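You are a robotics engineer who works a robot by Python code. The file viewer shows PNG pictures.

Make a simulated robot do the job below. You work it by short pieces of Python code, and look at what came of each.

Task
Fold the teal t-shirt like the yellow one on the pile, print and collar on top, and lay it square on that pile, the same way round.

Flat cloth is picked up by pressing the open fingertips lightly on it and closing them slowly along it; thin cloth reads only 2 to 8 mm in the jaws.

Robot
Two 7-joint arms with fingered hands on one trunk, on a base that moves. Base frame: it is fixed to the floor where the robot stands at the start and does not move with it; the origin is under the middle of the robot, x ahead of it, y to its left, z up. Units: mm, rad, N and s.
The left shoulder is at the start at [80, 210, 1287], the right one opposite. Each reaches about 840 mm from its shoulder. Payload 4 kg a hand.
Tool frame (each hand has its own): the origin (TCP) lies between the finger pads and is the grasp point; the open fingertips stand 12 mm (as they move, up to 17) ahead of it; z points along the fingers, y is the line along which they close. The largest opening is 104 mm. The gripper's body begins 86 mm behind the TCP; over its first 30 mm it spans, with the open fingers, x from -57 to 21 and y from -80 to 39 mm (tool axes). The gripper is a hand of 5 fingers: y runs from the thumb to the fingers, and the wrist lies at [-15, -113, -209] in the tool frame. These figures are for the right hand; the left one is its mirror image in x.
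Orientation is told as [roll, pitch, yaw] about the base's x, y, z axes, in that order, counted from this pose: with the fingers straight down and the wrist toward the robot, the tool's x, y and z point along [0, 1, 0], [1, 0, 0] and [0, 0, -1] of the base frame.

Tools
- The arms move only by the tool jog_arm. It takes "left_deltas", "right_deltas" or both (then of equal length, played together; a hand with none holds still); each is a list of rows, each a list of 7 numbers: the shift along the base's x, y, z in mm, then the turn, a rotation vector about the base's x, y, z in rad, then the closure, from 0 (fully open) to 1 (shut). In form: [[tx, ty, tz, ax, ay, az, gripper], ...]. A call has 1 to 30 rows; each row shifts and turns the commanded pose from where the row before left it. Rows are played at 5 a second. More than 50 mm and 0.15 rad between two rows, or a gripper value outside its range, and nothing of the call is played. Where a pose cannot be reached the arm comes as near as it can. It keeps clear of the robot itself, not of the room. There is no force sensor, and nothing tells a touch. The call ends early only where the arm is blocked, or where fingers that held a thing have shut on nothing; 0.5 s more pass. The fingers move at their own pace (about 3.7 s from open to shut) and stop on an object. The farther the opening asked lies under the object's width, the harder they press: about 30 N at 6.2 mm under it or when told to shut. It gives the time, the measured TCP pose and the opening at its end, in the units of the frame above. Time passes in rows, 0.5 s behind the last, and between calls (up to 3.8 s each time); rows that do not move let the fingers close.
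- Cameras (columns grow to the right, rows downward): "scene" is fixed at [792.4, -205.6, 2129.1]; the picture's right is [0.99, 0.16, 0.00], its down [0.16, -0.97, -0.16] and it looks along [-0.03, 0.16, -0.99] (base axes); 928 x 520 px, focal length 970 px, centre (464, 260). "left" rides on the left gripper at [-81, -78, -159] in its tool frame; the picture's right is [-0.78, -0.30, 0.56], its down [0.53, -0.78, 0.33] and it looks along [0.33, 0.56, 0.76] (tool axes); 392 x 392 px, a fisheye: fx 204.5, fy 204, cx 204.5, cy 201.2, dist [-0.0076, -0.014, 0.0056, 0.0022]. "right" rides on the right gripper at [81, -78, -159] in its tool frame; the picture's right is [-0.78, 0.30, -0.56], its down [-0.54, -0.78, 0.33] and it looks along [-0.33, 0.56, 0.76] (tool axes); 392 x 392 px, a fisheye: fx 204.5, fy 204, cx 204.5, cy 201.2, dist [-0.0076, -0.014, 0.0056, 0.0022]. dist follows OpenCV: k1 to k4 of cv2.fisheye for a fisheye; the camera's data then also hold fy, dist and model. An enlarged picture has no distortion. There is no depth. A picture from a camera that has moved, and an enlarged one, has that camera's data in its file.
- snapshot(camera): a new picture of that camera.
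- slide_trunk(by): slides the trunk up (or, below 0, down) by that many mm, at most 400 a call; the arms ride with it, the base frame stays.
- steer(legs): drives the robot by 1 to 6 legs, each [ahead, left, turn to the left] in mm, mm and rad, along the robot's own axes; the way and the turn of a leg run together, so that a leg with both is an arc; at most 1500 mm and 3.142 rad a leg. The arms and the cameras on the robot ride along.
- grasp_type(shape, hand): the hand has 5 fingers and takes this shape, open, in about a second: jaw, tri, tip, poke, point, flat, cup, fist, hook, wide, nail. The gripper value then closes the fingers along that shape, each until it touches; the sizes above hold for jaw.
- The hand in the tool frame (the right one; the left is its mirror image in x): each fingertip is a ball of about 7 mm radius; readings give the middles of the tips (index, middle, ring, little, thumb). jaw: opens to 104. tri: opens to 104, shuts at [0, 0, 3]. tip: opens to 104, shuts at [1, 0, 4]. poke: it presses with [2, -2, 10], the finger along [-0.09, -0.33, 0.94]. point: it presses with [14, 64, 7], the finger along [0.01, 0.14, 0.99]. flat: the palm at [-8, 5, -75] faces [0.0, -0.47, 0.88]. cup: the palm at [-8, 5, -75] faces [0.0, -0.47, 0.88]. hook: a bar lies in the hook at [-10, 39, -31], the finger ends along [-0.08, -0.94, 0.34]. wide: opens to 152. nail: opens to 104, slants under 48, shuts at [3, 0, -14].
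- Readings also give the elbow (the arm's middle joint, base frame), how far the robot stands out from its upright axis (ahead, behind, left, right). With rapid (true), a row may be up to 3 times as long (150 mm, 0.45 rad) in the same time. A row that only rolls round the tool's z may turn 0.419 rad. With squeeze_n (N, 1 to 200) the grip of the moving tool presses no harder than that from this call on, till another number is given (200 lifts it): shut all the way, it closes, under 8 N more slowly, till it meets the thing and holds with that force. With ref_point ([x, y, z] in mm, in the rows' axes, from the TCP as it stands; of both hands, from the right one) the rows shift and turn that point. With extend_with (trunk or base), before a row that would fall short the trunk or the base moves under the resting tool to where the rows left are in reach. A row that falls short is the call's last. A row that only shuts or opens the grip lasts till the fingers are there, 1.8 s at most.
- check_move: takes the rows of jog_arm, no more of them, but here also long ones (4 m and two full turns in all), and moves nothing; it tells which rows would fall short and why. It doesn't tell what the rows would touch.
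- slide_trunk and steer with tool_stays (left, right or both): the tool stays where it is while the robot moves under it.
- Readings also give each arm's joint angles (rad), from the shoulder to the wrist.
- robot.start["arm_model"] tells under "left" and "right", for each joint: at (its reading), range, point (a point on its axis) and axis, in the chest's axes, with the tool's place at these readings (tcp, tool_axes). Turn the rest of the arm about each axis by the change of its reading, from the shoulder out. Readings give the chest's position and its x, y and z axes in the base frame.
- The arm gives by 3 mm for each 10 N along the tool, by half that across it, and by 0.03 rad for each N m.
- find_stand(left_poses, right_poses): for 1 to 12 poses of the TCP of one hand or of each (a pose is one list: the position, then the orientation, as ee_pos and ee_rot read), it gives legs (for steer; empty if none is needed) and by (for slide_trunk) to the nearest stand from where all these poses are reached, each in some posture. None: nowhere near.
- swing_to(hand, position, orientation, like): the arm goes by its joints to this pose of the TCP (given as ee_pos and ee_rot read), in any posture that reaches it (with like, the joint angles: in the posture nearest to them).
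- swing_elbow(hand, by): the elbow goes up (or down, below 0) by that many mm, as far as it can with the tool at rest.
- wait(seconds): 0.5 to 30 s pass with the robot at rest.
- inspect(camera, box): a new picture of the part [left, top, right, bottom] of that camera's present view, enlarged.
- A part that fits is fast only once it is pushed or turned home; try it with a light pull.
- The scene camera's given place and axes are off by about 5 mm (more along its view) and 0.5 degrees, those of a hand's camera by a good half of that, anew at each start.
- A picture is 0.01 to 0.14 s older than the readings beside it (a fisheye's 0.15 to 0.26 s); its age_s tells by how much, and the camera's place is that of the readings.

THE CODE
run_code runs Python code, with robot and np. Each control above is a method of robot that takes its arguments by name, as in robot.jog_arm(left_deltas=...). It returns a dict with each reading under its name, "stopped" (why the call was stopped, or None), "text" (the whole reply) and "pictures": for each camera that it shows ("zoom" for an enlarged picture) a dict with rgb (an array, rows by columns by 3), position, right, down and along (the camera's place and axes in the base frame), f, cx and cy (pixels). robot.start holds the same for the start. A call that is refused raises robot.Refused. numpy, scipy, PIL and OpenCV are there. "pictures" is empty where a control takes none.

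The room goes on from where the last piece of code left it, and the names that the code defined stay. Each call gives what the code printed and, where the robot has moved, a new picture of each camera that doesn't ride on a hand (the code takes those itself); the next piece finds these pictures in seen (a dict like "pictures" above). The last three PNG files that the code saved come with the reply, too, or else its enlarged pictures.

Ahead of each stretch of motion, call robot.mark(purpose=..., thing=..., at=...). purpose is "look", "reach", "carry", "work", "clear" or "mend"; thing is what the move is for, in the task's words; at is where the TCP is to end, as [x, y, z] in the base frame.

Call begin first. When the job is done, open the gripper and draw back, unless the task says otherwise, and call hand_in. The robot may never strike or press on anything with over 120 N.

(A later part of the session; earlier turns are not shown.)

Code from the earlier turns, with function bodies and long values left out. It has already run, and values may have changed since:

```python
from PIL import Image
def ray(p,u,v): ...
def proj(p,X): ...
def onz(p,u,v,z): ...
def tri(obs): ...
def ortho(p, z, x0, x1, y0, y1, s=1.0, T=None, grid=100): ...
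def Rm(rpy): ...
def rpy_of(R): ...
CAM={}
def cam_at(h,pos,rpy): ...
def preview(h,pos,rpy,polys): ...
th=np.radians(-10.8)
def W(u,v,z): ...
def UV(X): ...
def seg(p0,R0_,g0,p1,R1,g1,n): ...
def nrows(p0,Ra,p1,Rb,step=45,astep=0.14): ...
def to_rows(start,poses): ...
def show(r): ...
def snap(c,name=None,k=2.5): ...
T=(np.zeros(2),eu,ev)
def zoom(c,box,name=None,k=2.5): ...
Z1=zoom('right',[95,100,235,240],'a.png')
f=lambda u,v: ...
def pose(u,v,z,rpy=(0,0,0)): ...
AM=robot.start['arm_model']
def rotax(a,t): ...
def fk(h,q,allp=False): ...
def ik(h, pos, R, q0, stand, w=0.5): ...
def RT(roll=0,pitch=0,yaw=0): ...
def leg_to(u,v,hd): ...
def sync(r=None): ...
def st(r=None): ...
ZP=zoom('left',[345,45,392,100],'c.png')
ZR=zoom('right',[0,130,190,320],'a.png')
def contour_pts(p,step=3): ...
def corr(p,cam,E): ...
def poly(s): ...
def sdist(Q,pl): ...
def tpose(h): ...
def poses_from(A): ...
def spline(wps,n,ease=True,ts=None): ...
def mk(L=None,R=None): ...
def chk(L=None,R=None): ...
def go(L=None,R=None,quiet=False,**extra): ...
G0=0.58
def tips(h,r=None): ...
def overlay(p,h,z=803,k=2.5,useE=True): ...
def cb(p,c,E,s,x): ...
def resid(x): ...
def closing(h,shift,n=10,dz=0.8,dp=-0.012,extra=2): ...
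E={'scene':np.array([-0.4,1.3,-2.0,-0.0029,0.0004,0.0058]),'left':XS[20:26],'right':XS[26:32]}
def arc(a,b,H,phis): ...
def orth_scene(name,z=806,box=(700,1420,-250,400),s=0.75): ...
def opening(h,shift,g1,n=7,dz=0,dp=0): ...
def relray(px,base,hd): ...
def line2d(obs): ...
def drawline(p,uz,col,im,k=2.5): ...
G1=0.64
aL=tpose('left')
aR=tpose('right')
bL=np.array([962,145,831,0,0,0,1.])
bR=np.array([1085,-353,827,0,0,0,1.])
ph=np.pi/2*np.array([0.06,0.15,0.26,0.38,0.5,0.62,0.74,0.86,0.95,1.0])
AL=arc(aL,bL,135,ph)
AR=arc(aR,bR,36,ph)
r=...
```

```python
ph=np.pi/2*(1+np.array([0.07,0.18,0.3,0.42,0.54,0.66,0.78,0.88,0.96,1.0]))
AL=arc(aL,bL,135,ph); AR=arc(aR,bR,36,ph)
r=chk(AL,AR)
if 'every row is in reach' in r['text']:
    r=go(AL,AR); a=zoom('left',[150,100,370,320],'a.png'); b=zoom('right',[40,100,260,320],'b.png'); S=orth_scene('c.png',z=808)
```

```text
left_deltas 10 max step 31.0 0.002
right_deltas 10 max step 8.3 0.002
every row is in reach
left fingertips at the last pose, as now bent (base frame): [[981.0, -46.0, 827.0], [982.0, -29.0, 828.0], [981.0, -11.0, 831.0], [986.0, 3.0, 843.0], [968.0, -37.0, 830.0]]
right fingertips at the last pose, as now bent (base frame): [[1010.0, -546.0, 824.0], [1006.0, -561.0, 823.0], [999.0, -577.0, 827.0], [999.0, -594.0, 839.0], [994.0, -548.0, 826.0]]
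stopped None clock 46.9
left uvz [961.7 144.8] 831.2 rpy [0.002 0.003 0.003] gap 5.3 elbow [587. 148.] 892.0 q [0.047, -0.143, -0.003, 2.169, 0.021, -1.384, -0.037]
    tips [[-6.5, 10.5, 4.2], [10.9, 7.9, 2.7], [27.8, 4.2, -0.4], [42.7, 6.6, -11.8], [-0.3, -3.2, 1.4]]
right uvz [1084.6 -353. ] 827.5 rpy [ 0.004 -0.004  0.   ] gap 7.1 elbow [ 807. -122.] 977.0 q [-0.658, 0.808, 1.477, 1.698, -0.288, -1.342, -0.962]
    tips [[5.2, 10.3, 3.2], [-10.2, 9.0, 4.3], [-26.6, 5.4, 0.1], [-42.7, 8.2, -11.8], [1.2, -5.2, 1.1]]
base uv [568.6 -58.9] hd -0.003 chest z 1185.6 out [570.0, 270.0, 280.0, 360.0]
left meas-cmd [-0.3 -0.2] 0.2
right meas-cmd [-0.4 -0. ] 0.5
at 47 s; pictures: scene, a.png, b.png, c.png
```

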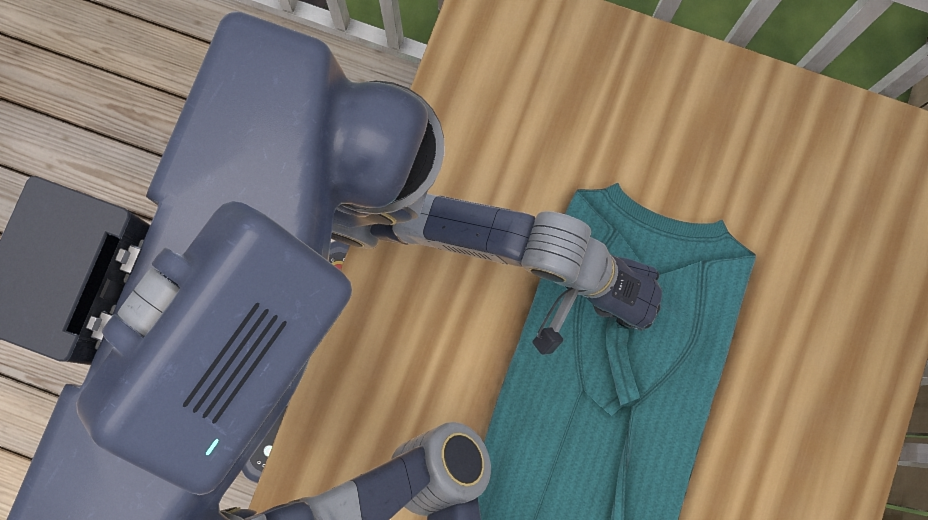

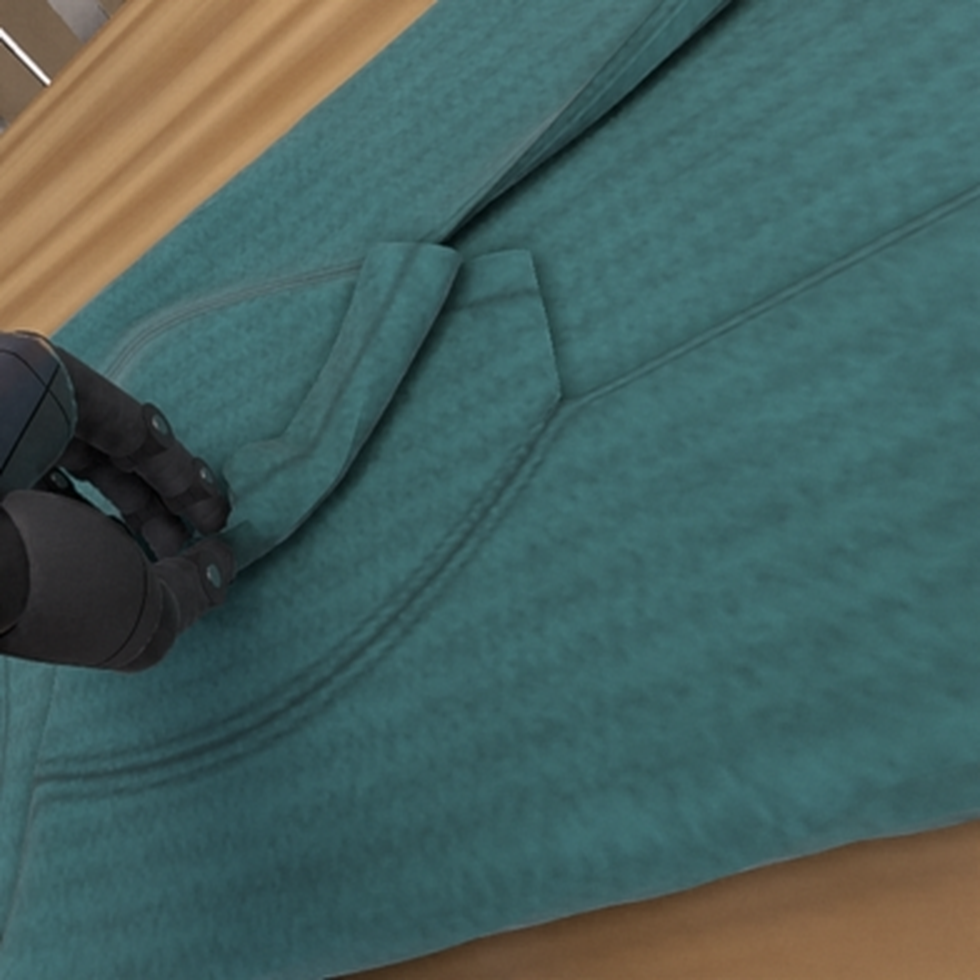

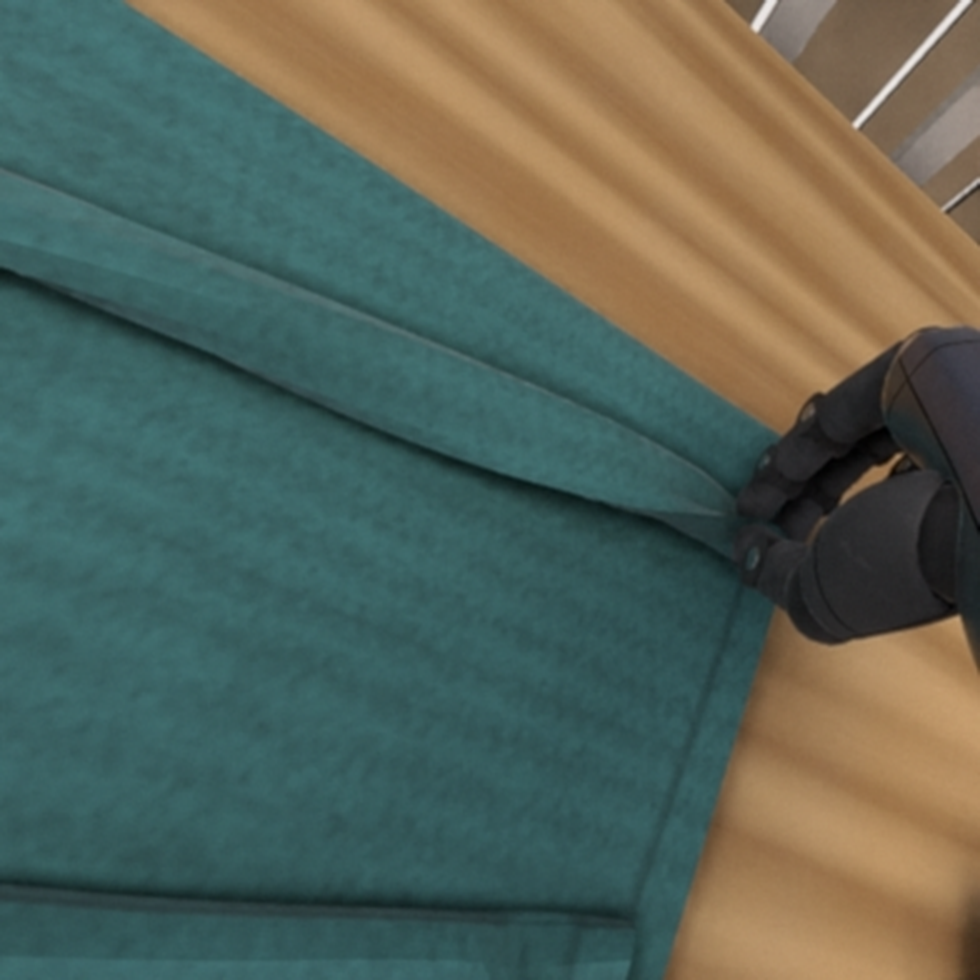

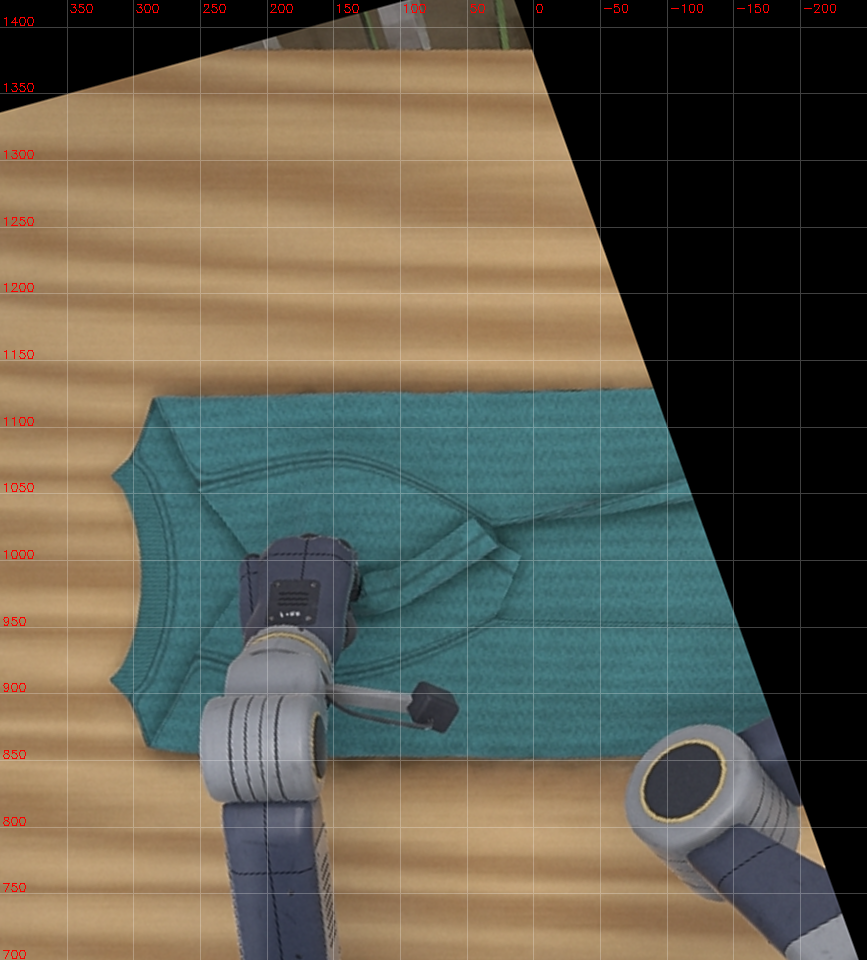

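```python
aL=tpose('left'); aR=tpose('right'); yw=0.55
AL0=opening('left',(-13,0),0.72,n=5)
AL1=spline([AL0[-1],[955,135,848,0,0,0.12,0.62],[992,80,848,0,0,0.48,G0],[998,70,826,0,0,yw,G0]],8,ts=[0,0.3,0.72,1])
AL2=spline([AL1[-1],[930,28,825,0,0,yw,G0]],7,ease=False)
AL3=spline([AL2[-1],[918,20,850,0,0,0.45,G0],[915,0,905,0,0,0.1,G0]],6)
AL=np.vstack([AL0,AL1,AL2,AL3])
AR0=opening('right',(-13,0),0.72,n=5,dz=-1)
AR1=spline([AR0[-1],[1050,-352,824,0,0,0,0.66],[1000,-350,823.5,0,0,0,0.62]],12,ease=False)
AR2=spline([AR1[-1],[992,-355,850,0,0,0.05,G0],[1020,-385,905,0,0,0.3,G0]],9)
AR=np.vstack([AR0,AR1,AR2])
robot.mark(purpose="work",thing="the teal t-shirt: let go of the far flap and smooth its edge",at=W(915,0,905).tolist())
r=chk(AL,AR)
if 'every row is in reach' in r['text']:
    r=go(AL,AR); a=zoom('left',[100,60,370,330],'a.png'); b=zoom('right',[20,100,260,340],'b.png'); S=orth_scene('c.png',z=808)
```

```text
left_deltas 26 max step 29.0 0.15
right_deltas 26 max step 12.8 0.046
every row is in reach
left fingertips at the last pose, as now bent (base frame): [[907.0, -179.0, 901.0], [907.0, -162.0, 902.0], [905.0, -144.0, 905.0], [908.0, -130.0, 917.0], [894.0, -171.0, 904.0]]
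right fingertips at the last pose, as now bent (base frame): [[938.0, -562.0, 902.0], [939.0, -578.0, 901.0], [937.0, -595.0, 905.0], [942.0, -611.0, 917.0], [924.0, -568.0, 904.0]]
stopped None clock 53.3
left uvz [914.5  -0.9] 905.8 rpy [ 0.002 -0.002  0.101] gap 43.7 elbow [673. 151.] 886.0 q [-0.358, 0.133, -0.447, 2.257, -0.475, -1.911, 0.648]
    tips [[-6.1, 29.0, 4.4], [11.0, 28.8, 3.7], [28.3, 29.0, 0.0], [42.9, 31.0, -11.9], [1.4, -28.6, 3.3]]
right uvz [1020.  -384.6] 904.3 rpy [0.002 0.    0.298] gap 43.1 elbow [ 844. -174.] 977.0 q [-0.368, 0.824, 1.271, 1.888, -0.192, -1.897, -1.279]
    tips [[5.7, 29.5, 4.2], [-11.1, 29.7, 4.2], [-27.4, 28.8, 0.4], [-42.3, 31.3, -12.2], [0.8, -28.6, 3.4]]
base uv [568.6 -58.9] hd -0.003 chest z 1185.3 out [520.0, 270.0, 290.0, 430.0]
left meas-cmd [-0.5 -0.9] 0.8
right meas-cmd [0.  0.4] -0.7
at 53 s; pictures: scene, a.png, b.png, c.png
```

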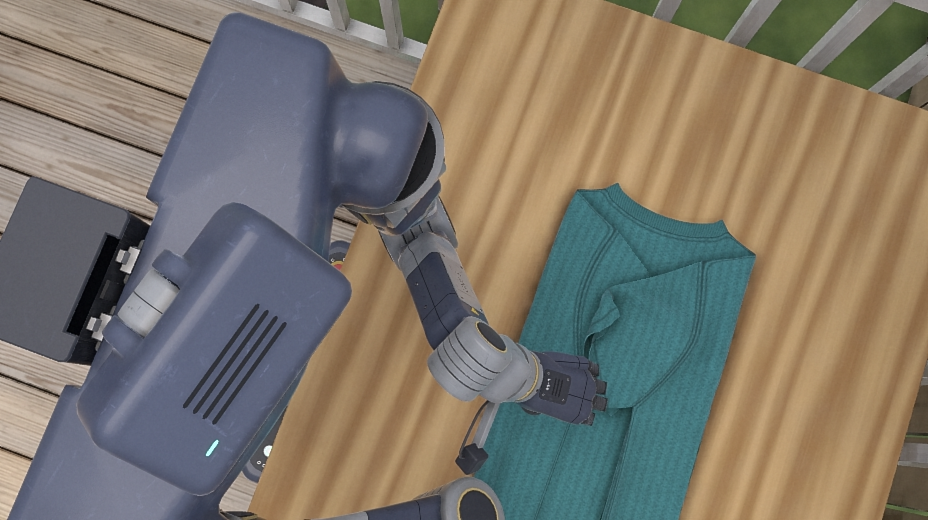

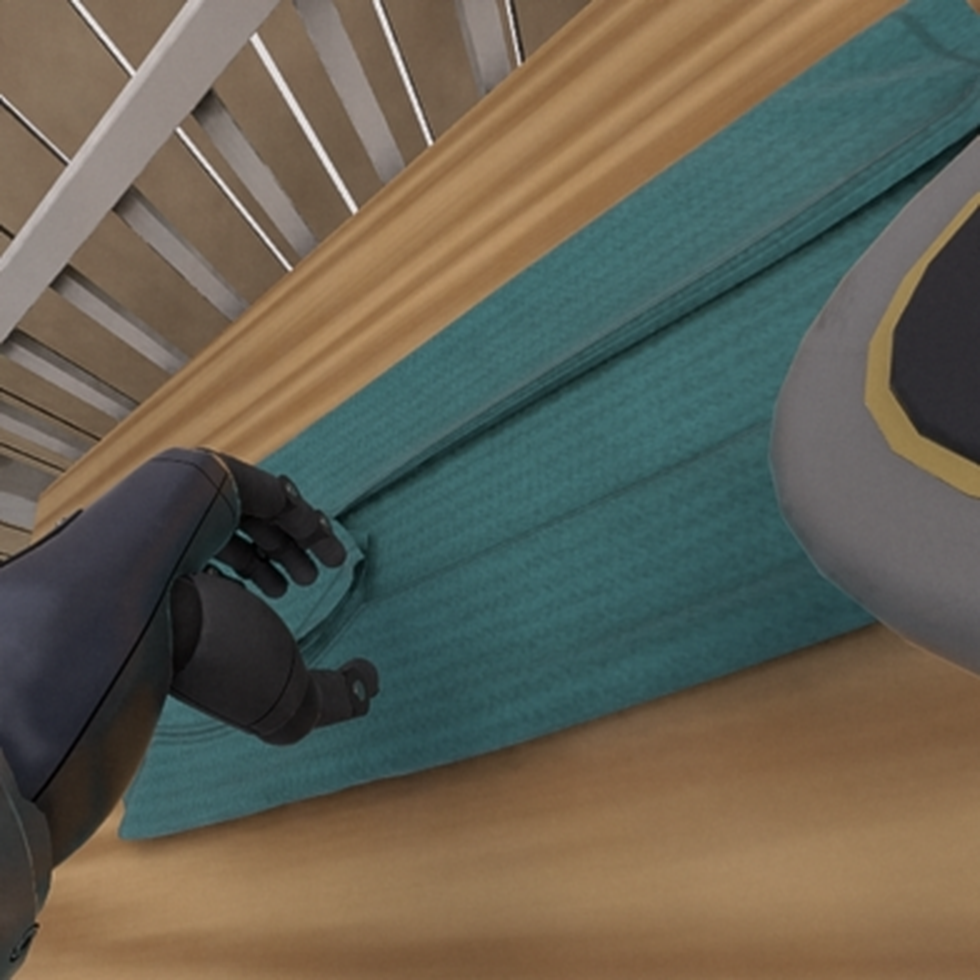

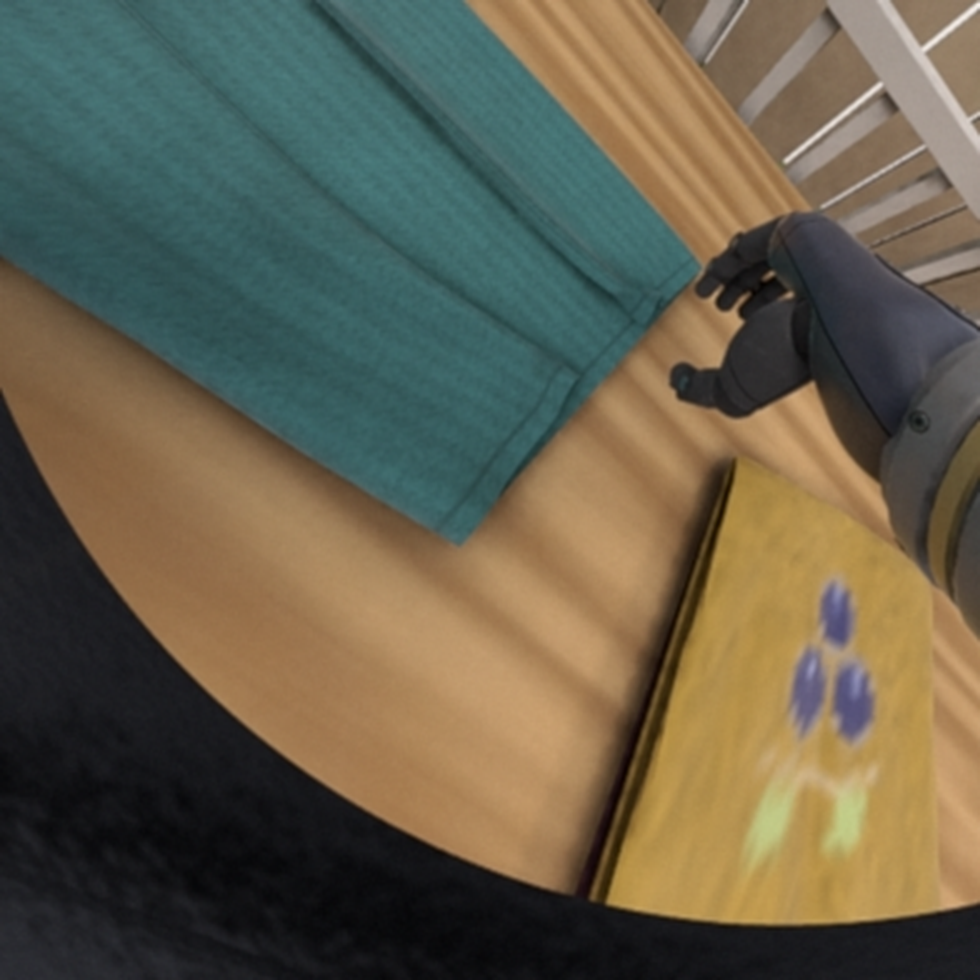

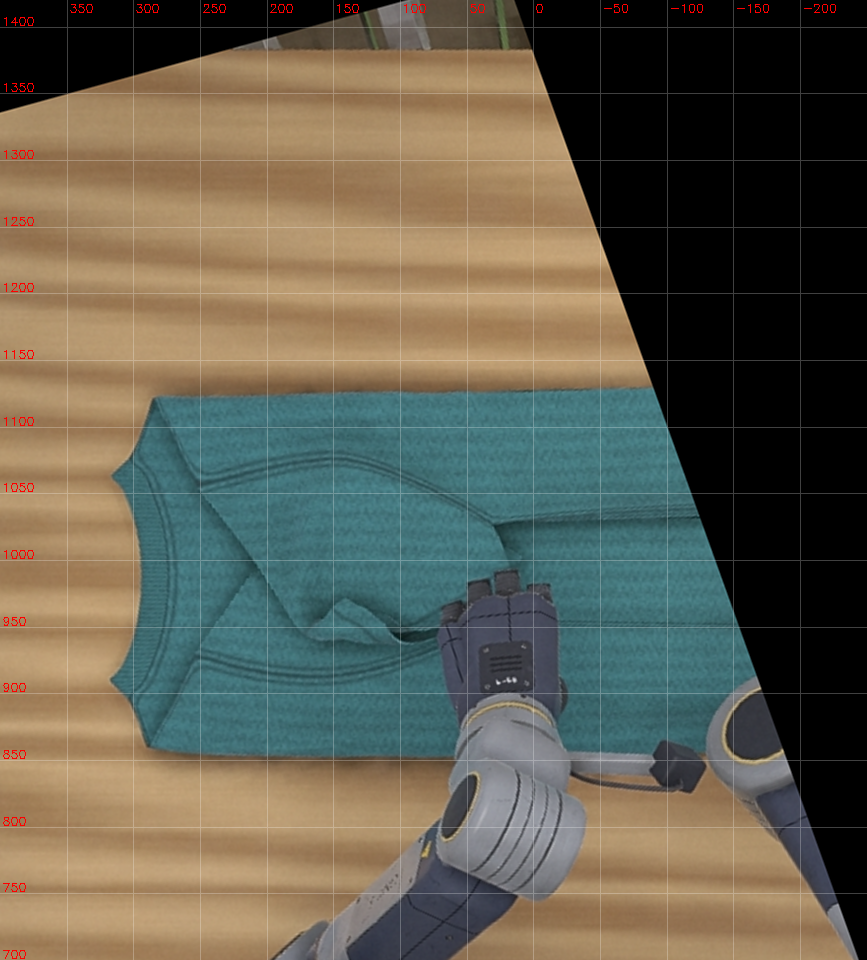

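```python
c=zoom('scene',[540,250,720,420],'c.png')
b2=zoom('right',[90,110,220,260],'b.png')
Image.fromarray(ortho(corr(b2,'right',E),810,800,1200,-450,-150,0.4,T,50)).save('a.png')
```

```text
at 53 s; pictures: c.png, b.png, a.png
```

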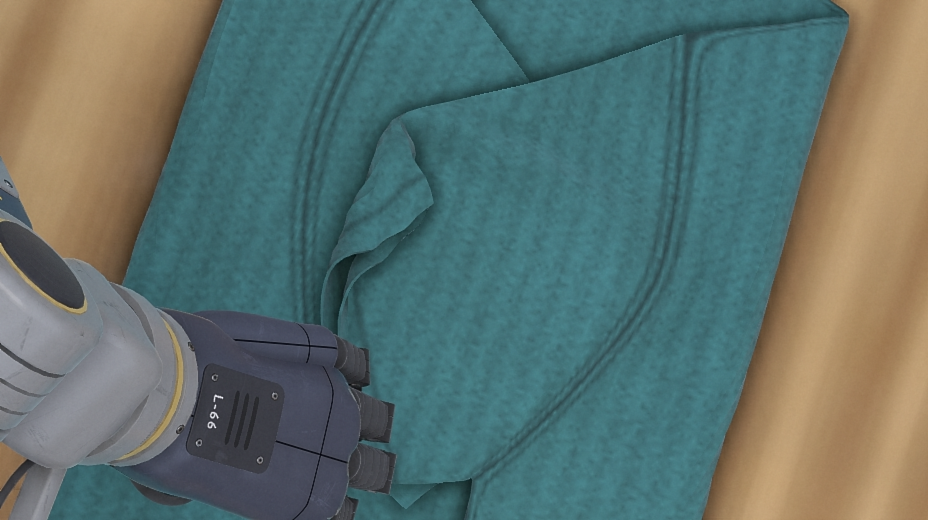

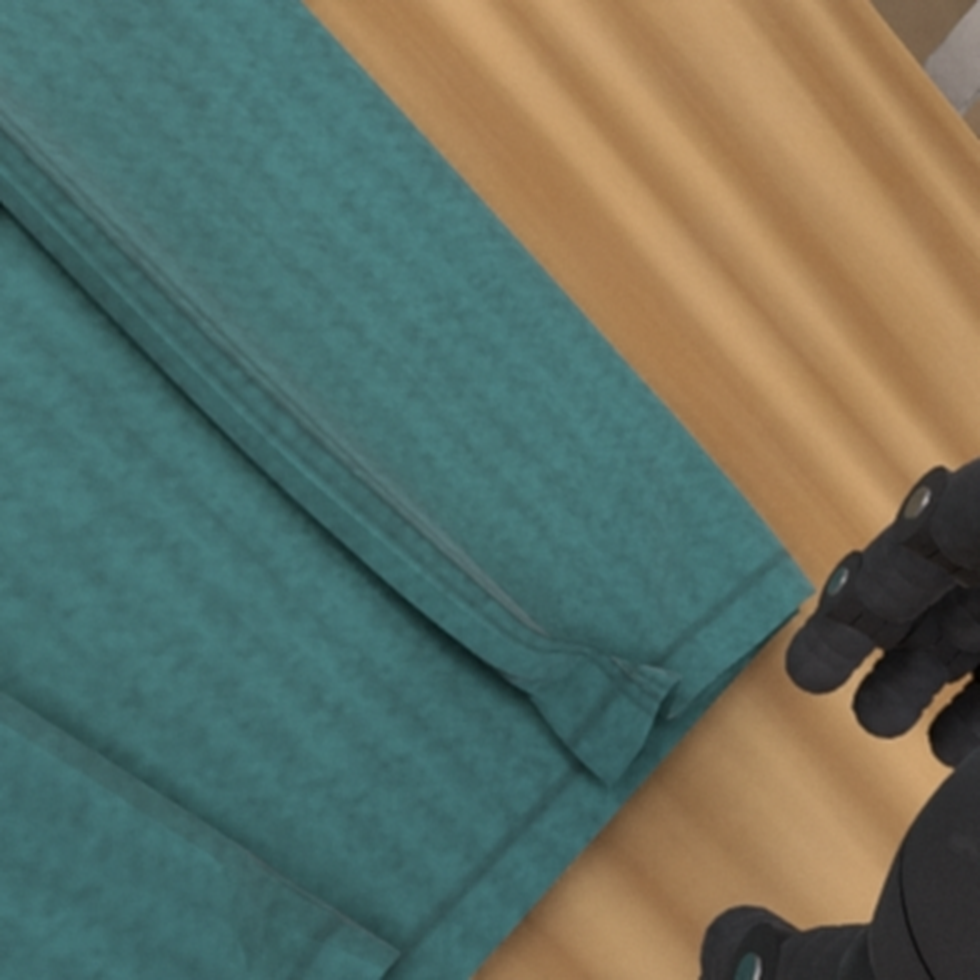

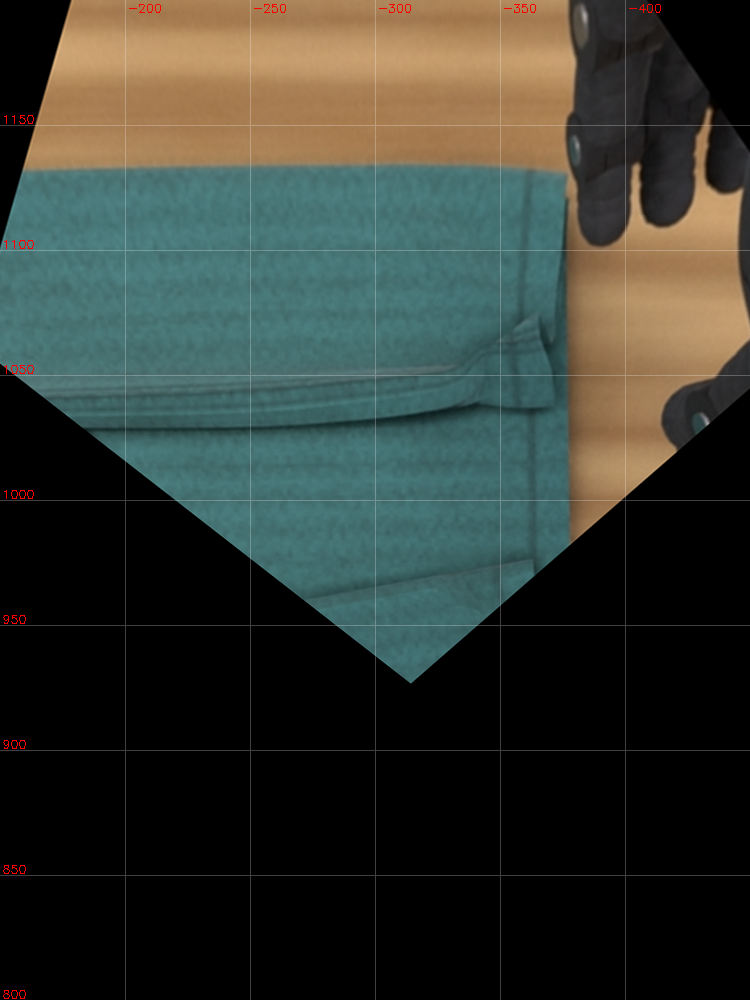

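```python
Rn=snap('right')
for n,X in dict(foldL=W(1011,-505,825),mid=W(850,-540,825),sh=W(703,-570,825)).items(): print(n,proj(Rn,X))
Y1=zoom('right',[205,235,255,305],'a.png'); Y2=zoom('right',[165,290,235,360],'b.png'); Y3=zoom('right',[135,335,192,392],'c.png')
```

```text
foldL [223.23900507 308.96910661]
mid [180.48003204 405.50986812]
sh [142.17124868 472.90832243]
at 53 s; pictures: a.png, b.png, c.png
```

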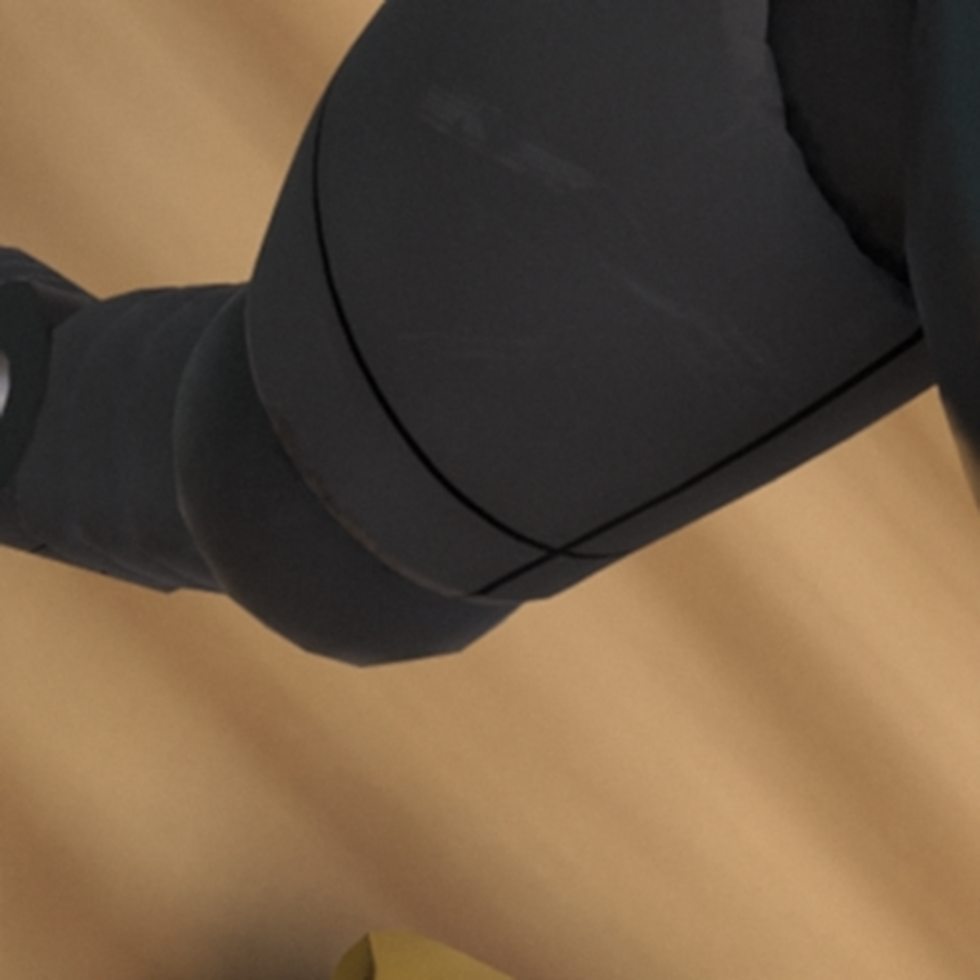

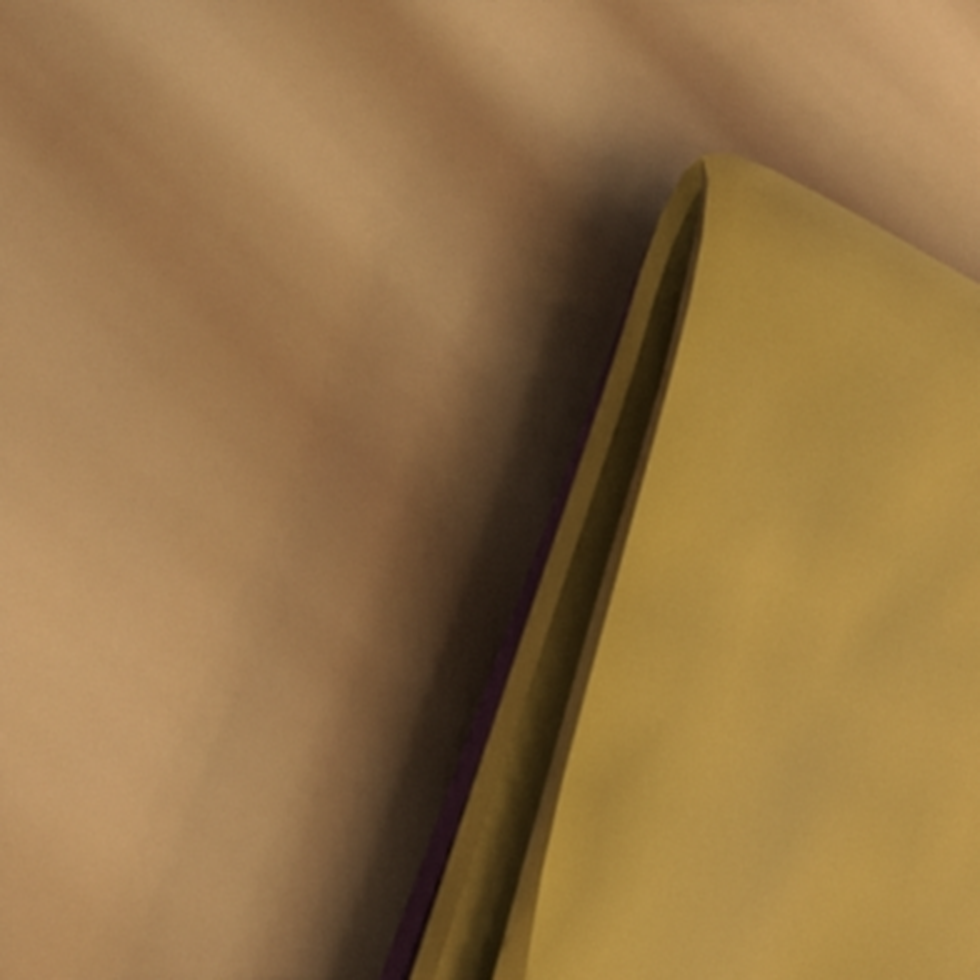

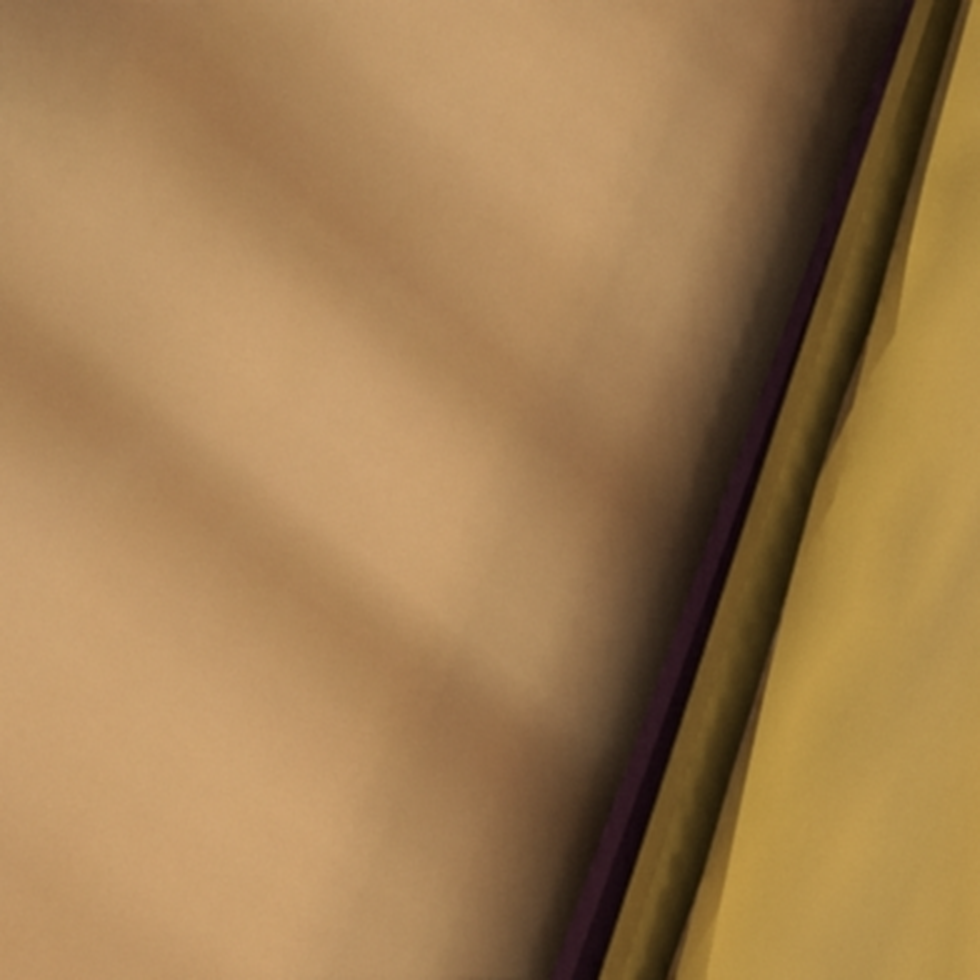

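```python
PO2={'foldL':[('right',Z1,f(121,232)),('right',ZR,f(275,208)),('left',ZP,f(424,736)),('right',Y2,f(706,157))],
    'colL':[('right',Z1,f(648,853)),('right',ZR,f(600,411))],
    'colR':[('right',Z1,f(833,715)),('right',ZR,f(686,316))],
    'shL':[('right',Z1,f(508,843)),('right',ZR,f(531,441))],
    'b1':[('right',Z1,f(461,293)),('right',ZR,f(484,179)),('right',b,f(836,612))],
    'b2':[('right',Z1,f(545,351)),('right',ZR,f(530,194)),('right',b,f(855,703))],
    'b3':[('right',Z1,f(471,378)),('right',ZR,f(492,219)),('right',b,f(808,690))]}
for n,o in PO2.items():
    X,rs=tri([(corr(p,c,E),*uv) for c,p,uv in o]); print(n,UV(X).round(1),X[2].round(1),np.round(rs,1))
Image.fromarray(ortho(corr(ZR,'right',E),833,620,1120,-920,-440,0.55,T,50)).save('a.png')
Image.fromarray(ortho(corr(Z1,'right',E),833,620,1120,-920,-440,0.55,T,50)).save('b.png')
```

```text
foldL [1011.1 -502.3] 825.0 [5.3 4.4 1.3 2.5]
colL [ 677.3 -627.9] 836.3 [2.4 2.4]
colR [ 708.8 -764.2] 844.4 [0. 0.]
shL [ 700.2 -564.4] 839.3 [0.4 0.4]
b1 [ 979.8 -653.6] 826.2 [5.  2.8 2.8]
b2 [ 941.7 -685.4] 832.3 [4.  2.2 2.1]
b3 [ 929.1 -638.4] 829.5 [4.2 1.8 2.6]
at 53 s; pictures: a.png, b.png
```

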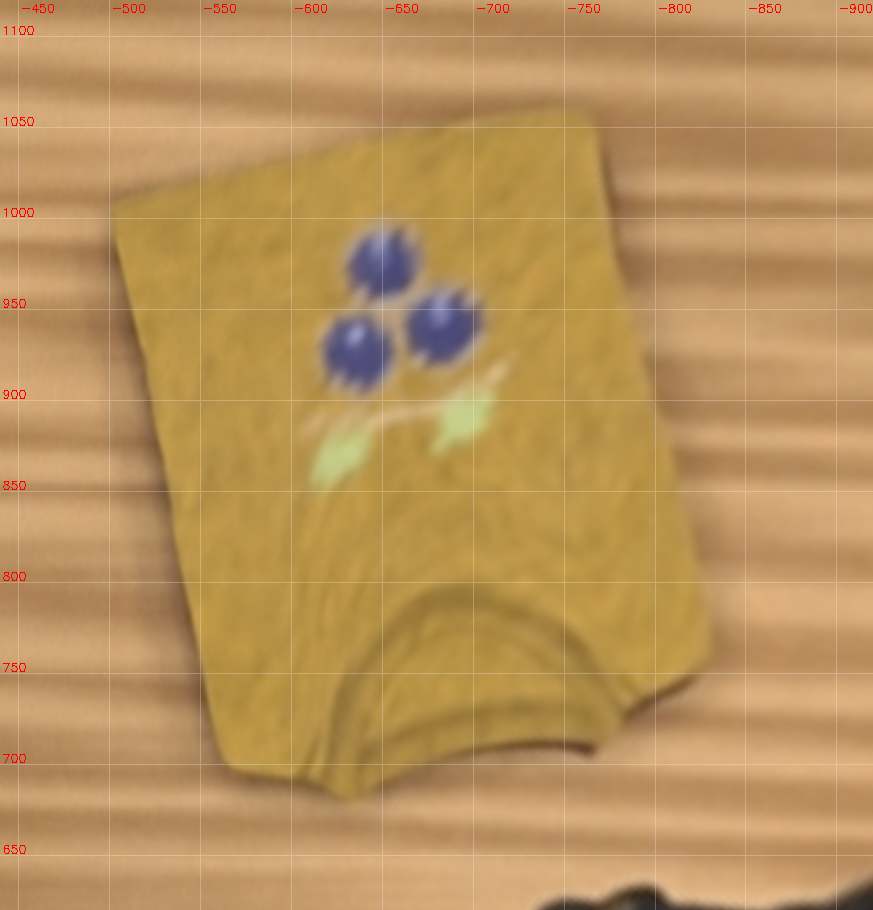

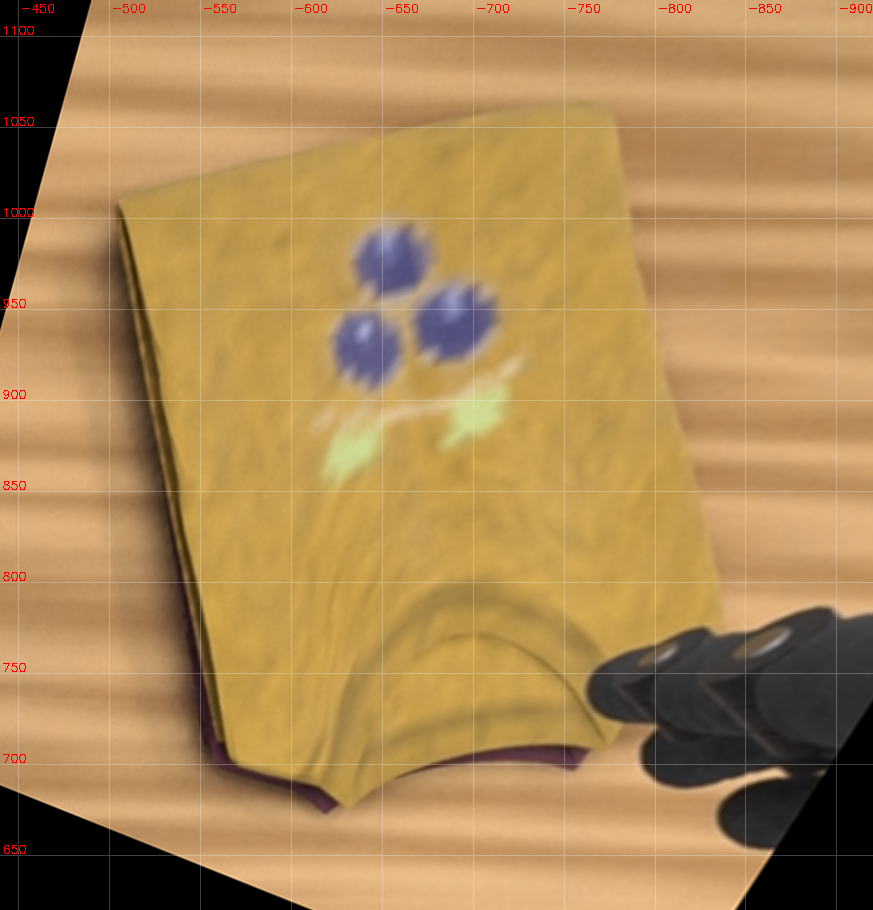

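```python
import itertools,time
RG={h:np.array(AM[h]['range']) for h in AM}
def swivel_solutions(h,pos,R,stand,seeds):
    out=[]
    for s in seeds:
        q,e=ik(h,pos,R,np.array(s),stand,w=0.3)
        if e<1.0: out.append(q)
    return out
def armpts(h,q,stand):
    p,R,pts=fk(h,q,True); c=W(stand[0],stand[1],stand[3]); Rc=rotax([0,0,1],th+stand[2])
    cam=p+R@CAM[h]['pos']; fl=p+R@np.array([0,-20,-90.])
    return np.array([pts[1],pts[3],pts[5],fl,p,cam])@Rc.T+c
def segd(a,b,c,d):
    t=np.linspace(0,1,9)[:,None]; A=a+(b-a)*t; B=c+(d-c)*t
    return np.linalg.norm(A[:,None]-B[None],axis=-1).min()
def clearance(PL,PR):
    caps=lambda P:[(P[0],P[1],55),(P[1],P[2],50),(P[2],P[3],45),(P[3],P[4],40),(P[5],P[5],25)]
    return min(segd(a,b,c,d)-r1-r2 for a,b,r1 in caps(PL) for c,d,r2 in caps(PR))
def track(h,A,stand,q0):
    qs=[];es=[];q=np.array(q0,float); mid=RG[h].mean(1)
    for a_ in A:
        q,e=ik(h,W(*a_[:3]),RT(*a_[3:6]),q+0.08*(mid-q),stand,w=0.5); qs.append(q); es.append(e)
    return np.array(qs),np.array(es)
def margin(h,qs): return np.minimum(qs-RG[h][:,0],RG[h][:,1]-qs).min(0)
seedL=[0.3,0.6,0.7,1.7,0,-1.2,0]; seedR=[0.3,0.6,-0.7,1.7,0,-1.2,0]
for h,s in (('left',seedL),('right',seedR)): print(h,fk(h,s,True)[2][3].round())
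ph=np.linspace(0,np.pi,9)
t0=time.time()
for yl in (-np.pi/2,):
  for bu,bv,hd in [(569,-59,0),(569,-120,0),(560,-120,0.2),(560,-170,0.2),(550,-170,0.4),(550,-220,0.4)]:
    stand=(bu,bv,hd,1186)
    AL=arc(np.array([895,-345,813,0,0,yl,1]),np.array([880,255,835,0,0,yl,1]),230,ph); AR=arc(np.array([1103,-345,813,0,0,np.pi/2,1]),np.array([1097,255,835,0,0,np.pi/2,1]),230,ph)
    for sl,sr in ((seedL,seedR),):
        ql,el=track('left',AL,stand,sl); qr,er=track('right',AR,stand,sr)
        cl=[clearance(armpts('left',a_,stand),armpts('right',b_,stand)) for a_,b_ in zip(ql,qr)]
        print(stand,'errL',el.round().max(),'errR',er.round(),'clear',np.round(cl))
        print('   mL',margin('left',ql).round(2),'mR',margin('right',qr).round(2))
print(time.time()-t0)
```

```text
left [ 231.  244. -256.]
right [ 224. -269. -256.]
(569, -59, 0, 1186) errL 0.0 errR [ 0.  0.  0.  0.  0.  0.  0.  7. 27.] clear [ 12.  -5.  43.  83. 109. 110. 111. 108. 100.]
   mL [0.22 1.2  1.25 0.46 1.15 0.04 1.46] mR [1.15 0.73 2.08 0.04 1.68 0.04 1.26]
(569, -120, 0, 1186) errL 0.0 errR [ 0.  0.  0.  0.  0.  0.  4. 35. 57.] clear [ 34.  28.  54.  98. 109. 110. 109.  99. 100.]
   mL [0.22 1.15 1.28 0.48 1.05 0.04 1.32] mR [1.06 0.61 2.18 0.04 1.82 0.04 1.4 ]
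(560, -120, 0.2, 1186) errL 0.0 errR [ 0.  0.  0.  0.  0.  0.  0. 11. 32.] clear [ 13.  20.  61. 106. 109. 110. 111. 107. 102.]
   mL [0.67 1.14 1.45 0.68 1.16 0.04 1.35] mR [1.14 0.73 2.05 0.04 1.67 0.04 1.39]
(560, -170, 0.2, 1186) errL 0.0 errR [ 0.  0.  0.  0.  0.  0.  2. 35. 59.] clear [ 37.  39.  71. 107. 109. 110. 110. 102. 105.]
   mL [0.66 1.07 1.44 0.67 1.09 0.04 1.22] mR [1.2  0.61 2.14 0.04 1.79 0.04 1.5 ]
(550, -170, 0.4, 1186) errL 0.0 errR [ 0.  0.  0.  0.  0.  0.  0. 10. 32.] clear [ 10.  33.  71. 107. 109. 110. 111. 108. 104.]
   mL [0.85 1.04 1.59 0.89 1.19 0.04 1.2 ] mR [0.93 0.73 2.02 0.04 1.66 0.04 1.45]
(550, -220, 0.4, 1186) errL 0.0 errR [ 0.  0.  0.  0.  0.  0.  1. 36. 60.] clear [ 38.  40.  85. 107. 109. 110. 111. 105. 108.]
   mL [0.98 0.95 1.56 0.82 1.12 0.04 1.05] mR [1.04 0.61 2.12 0.04 1.78 0.04 1.56]
5.14339804649353
at 53 s; pictures: none, as the robot has not moved
```

```python
def ev_(stand,AL,AR,sl=seedL,sr=seedR,name=''):
    ql,el=track('left',AL,stand,sl); qr,er=track('right',AR,stand,sr)
    PL=[armpts('left',q,stand) for q in ql]; PR=[armpts('right',q,stand) for q in qr]
    cl=[clearance(a_,b_) for a_,b_ in zip(PL,PR)]
    print(name,stand,'errL',el.round(),'errR',er.round(),'clear',np.round(cl))
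    print('   mL',margin('left',ql).round(2),'mR',margin('right',qr).round(2),'elbow z',min(p[1][2] for p in PL).round(),min(p[1][2] for p in PR).round())
    return ql,qr
YL=np.pi/2-0.2; YR=np.pi/2+0.1
def col_clear(u,hd):
    c=np.array([[-55,-92],[-55,92],[-230,-92],[-230,92]]); return 585-(u+(c[:,0]*np.cos(hd)-c[:,1]*np.sin(hd)).max())
ph=np.linspace(0,np.pi,9)
AL=arc(np.array([895,-345,813,0,0,YL,1]),np.array([880,255,835,0,0,YL,1]),230,ph); AR=arc(np.array([1103,-345,813,0,0,YR,1]),np.array([1097,255,835,0,0,YR,1]),230,ph)
for bu,hd in ((535,0.5),(515,0.8),(495,1.05)):
    print('col',col_clear(bu,hd))
    for bv in (-500,-350,-200):
        ev_((bu,bv,hd,1240),AL,AR)
```

```text
col 54.15989135238385
 (535, -500, 0.5, 1240) errL [0. 0. 0. 0. 0. 0. 0. 0. 0.] errR [  0.   0.   0.   0.  33.  98. 165. 224. 263.] clear [23. 24. 25. 26.  3. 36. 49. 58. 78.]
   mL [0.75 1.12 1.97 0.37 1.81 0.04 1.32] mR [1.25 0.61 2.13 0.04 2.   0.49 1.82] elbow z 958.0 997.0
 (535, -350, 0.5, 1240) errL [0. 0. 0. 0. 0. 0. 0. 0. 0.] errR [  0.   0.   0.   0.   0.  15.  68. 116. 151.] clear [-25.  -5.  25.  26.  28.  15.   9.  35.  26.]
   mL [0.34 1.28 1.74 0.8  1.52 0.04 1.01] mR [1.21 0.62 2.14 0.04 1.95 0.22 1.59] elbow z 1000.0 975.0
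 (535, -200, 0.5, 1240) errL [22.  0.  0.  0.  0.  0.  0.  0.  0.] errR [ 0.  0.  0.  0.  0.  0.  0. 28. 56.] clear [-90. -74. -56.  -2.  28.  30.  31.   7.  -4.]
   mL [0.22 0.95 1.55 0.04 1.33 0.04 0.66] mR [0.92 0.82 2.13 0.04 1.8  0.04 1.28] elbow z 971.0 979.0
col 42.322108651338
 (515, -500, 0.8, 1240) errL [ 0.  0.  0.  0.  0.  0.  0.  8. 37.] errR [  0.   0.   0.   0.   0.  58. 120. 175. 213.] clear [20. 24. 25. 26. 28.  8. 44. 48. 53.]
   mL [0.72 0.82 2.39 0.04 2.12 0.04 1.35] mR [1.16 0.62 2.19 0.04 2.04 0.35 1.76] elbow z 990.0 975.0
 (515, -350, 0.8, 1240) errL [0. 0. 0. 0. 0. 0. 0. 0. 0.] errR [  0.   0.   0.   0.   0.   0.  30.  74. 106.] clear [-66. -49. -11.  26.  28.  30.   8.  11.  31.]
   mL [0.43 1.2  2.09 0.4  1.77 0.04 1.01] mR [0.84 0.71 2.28 0.04 2.   0.07 1.47] elbow z 1039.0 964.0
 (515, -200, 0.8, 1240) errL [46. 20.  0.  0.  0.  0.  0.  0.  0.] errR [ 0.  0.  0.  0.  0.  0.  0.  0. 19.] clear [-91. -92. -77. -40.  28.  30.  31.  32.  14.]
   mL [0.26 0.83 1.95 0.04 1.59 0.04 0.77] mR [0.41 0.92 1.95 0.04 1.63 0.04 1.14] elbow z 994.0 978.0
col 37.56347087939537
 (495, -500, 1.05, 1240) errL [ 0.  0.  0.  0.  0.  0. 21. 59. 90.] errR [  0.   0.   0.   0.   0.  30.  87. 138. 174.] clear [-13.   5.  25.  26.  28.   7.  18.  33.  39.]
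   mL [0.57 0.71 2.29 0.04 2.04 0.19 1.33] mR [0.85 0.63 2.31 0.04 2.08 0.22 1.64] elbow z 1036.0 969.0
 (495, -350, 1.05, 1240) errL [12.  0.  0.  0.  0.  0.  0.  0. 17.] errR [ 0.  0.  0.  0.  0.  0.  4. 44. 74.] clear [-92. -96. -41.  26.  28.  30.  27.   2.   6.]
   mL [0.32 0.93 2.52 0.04 2.19 0.05 1.  ] mR [0.55 0.7  2.21 0.04 1.89 0.04 1.33] elbow z 1082.0 967.0
 (495, -200, 1.05, 1240) errL [64. 39.  6.  0.  0.  0.  0.  0.  0.] errR [0. 1. 0. 0. 0. 0. 0. 0. 0.] clear [-54. -78. -84. -69.   5.  30.  31.  32.  32.]
   mL [0.12 0.71 2.37 0.04 2.02 0.04 0.85] mR [0.04 1.04 1.85 0.19 1.54 0.04 1.01] elbow z 1037.0 992.0
at 53 s; pictures: none, as the robot has not moved
```

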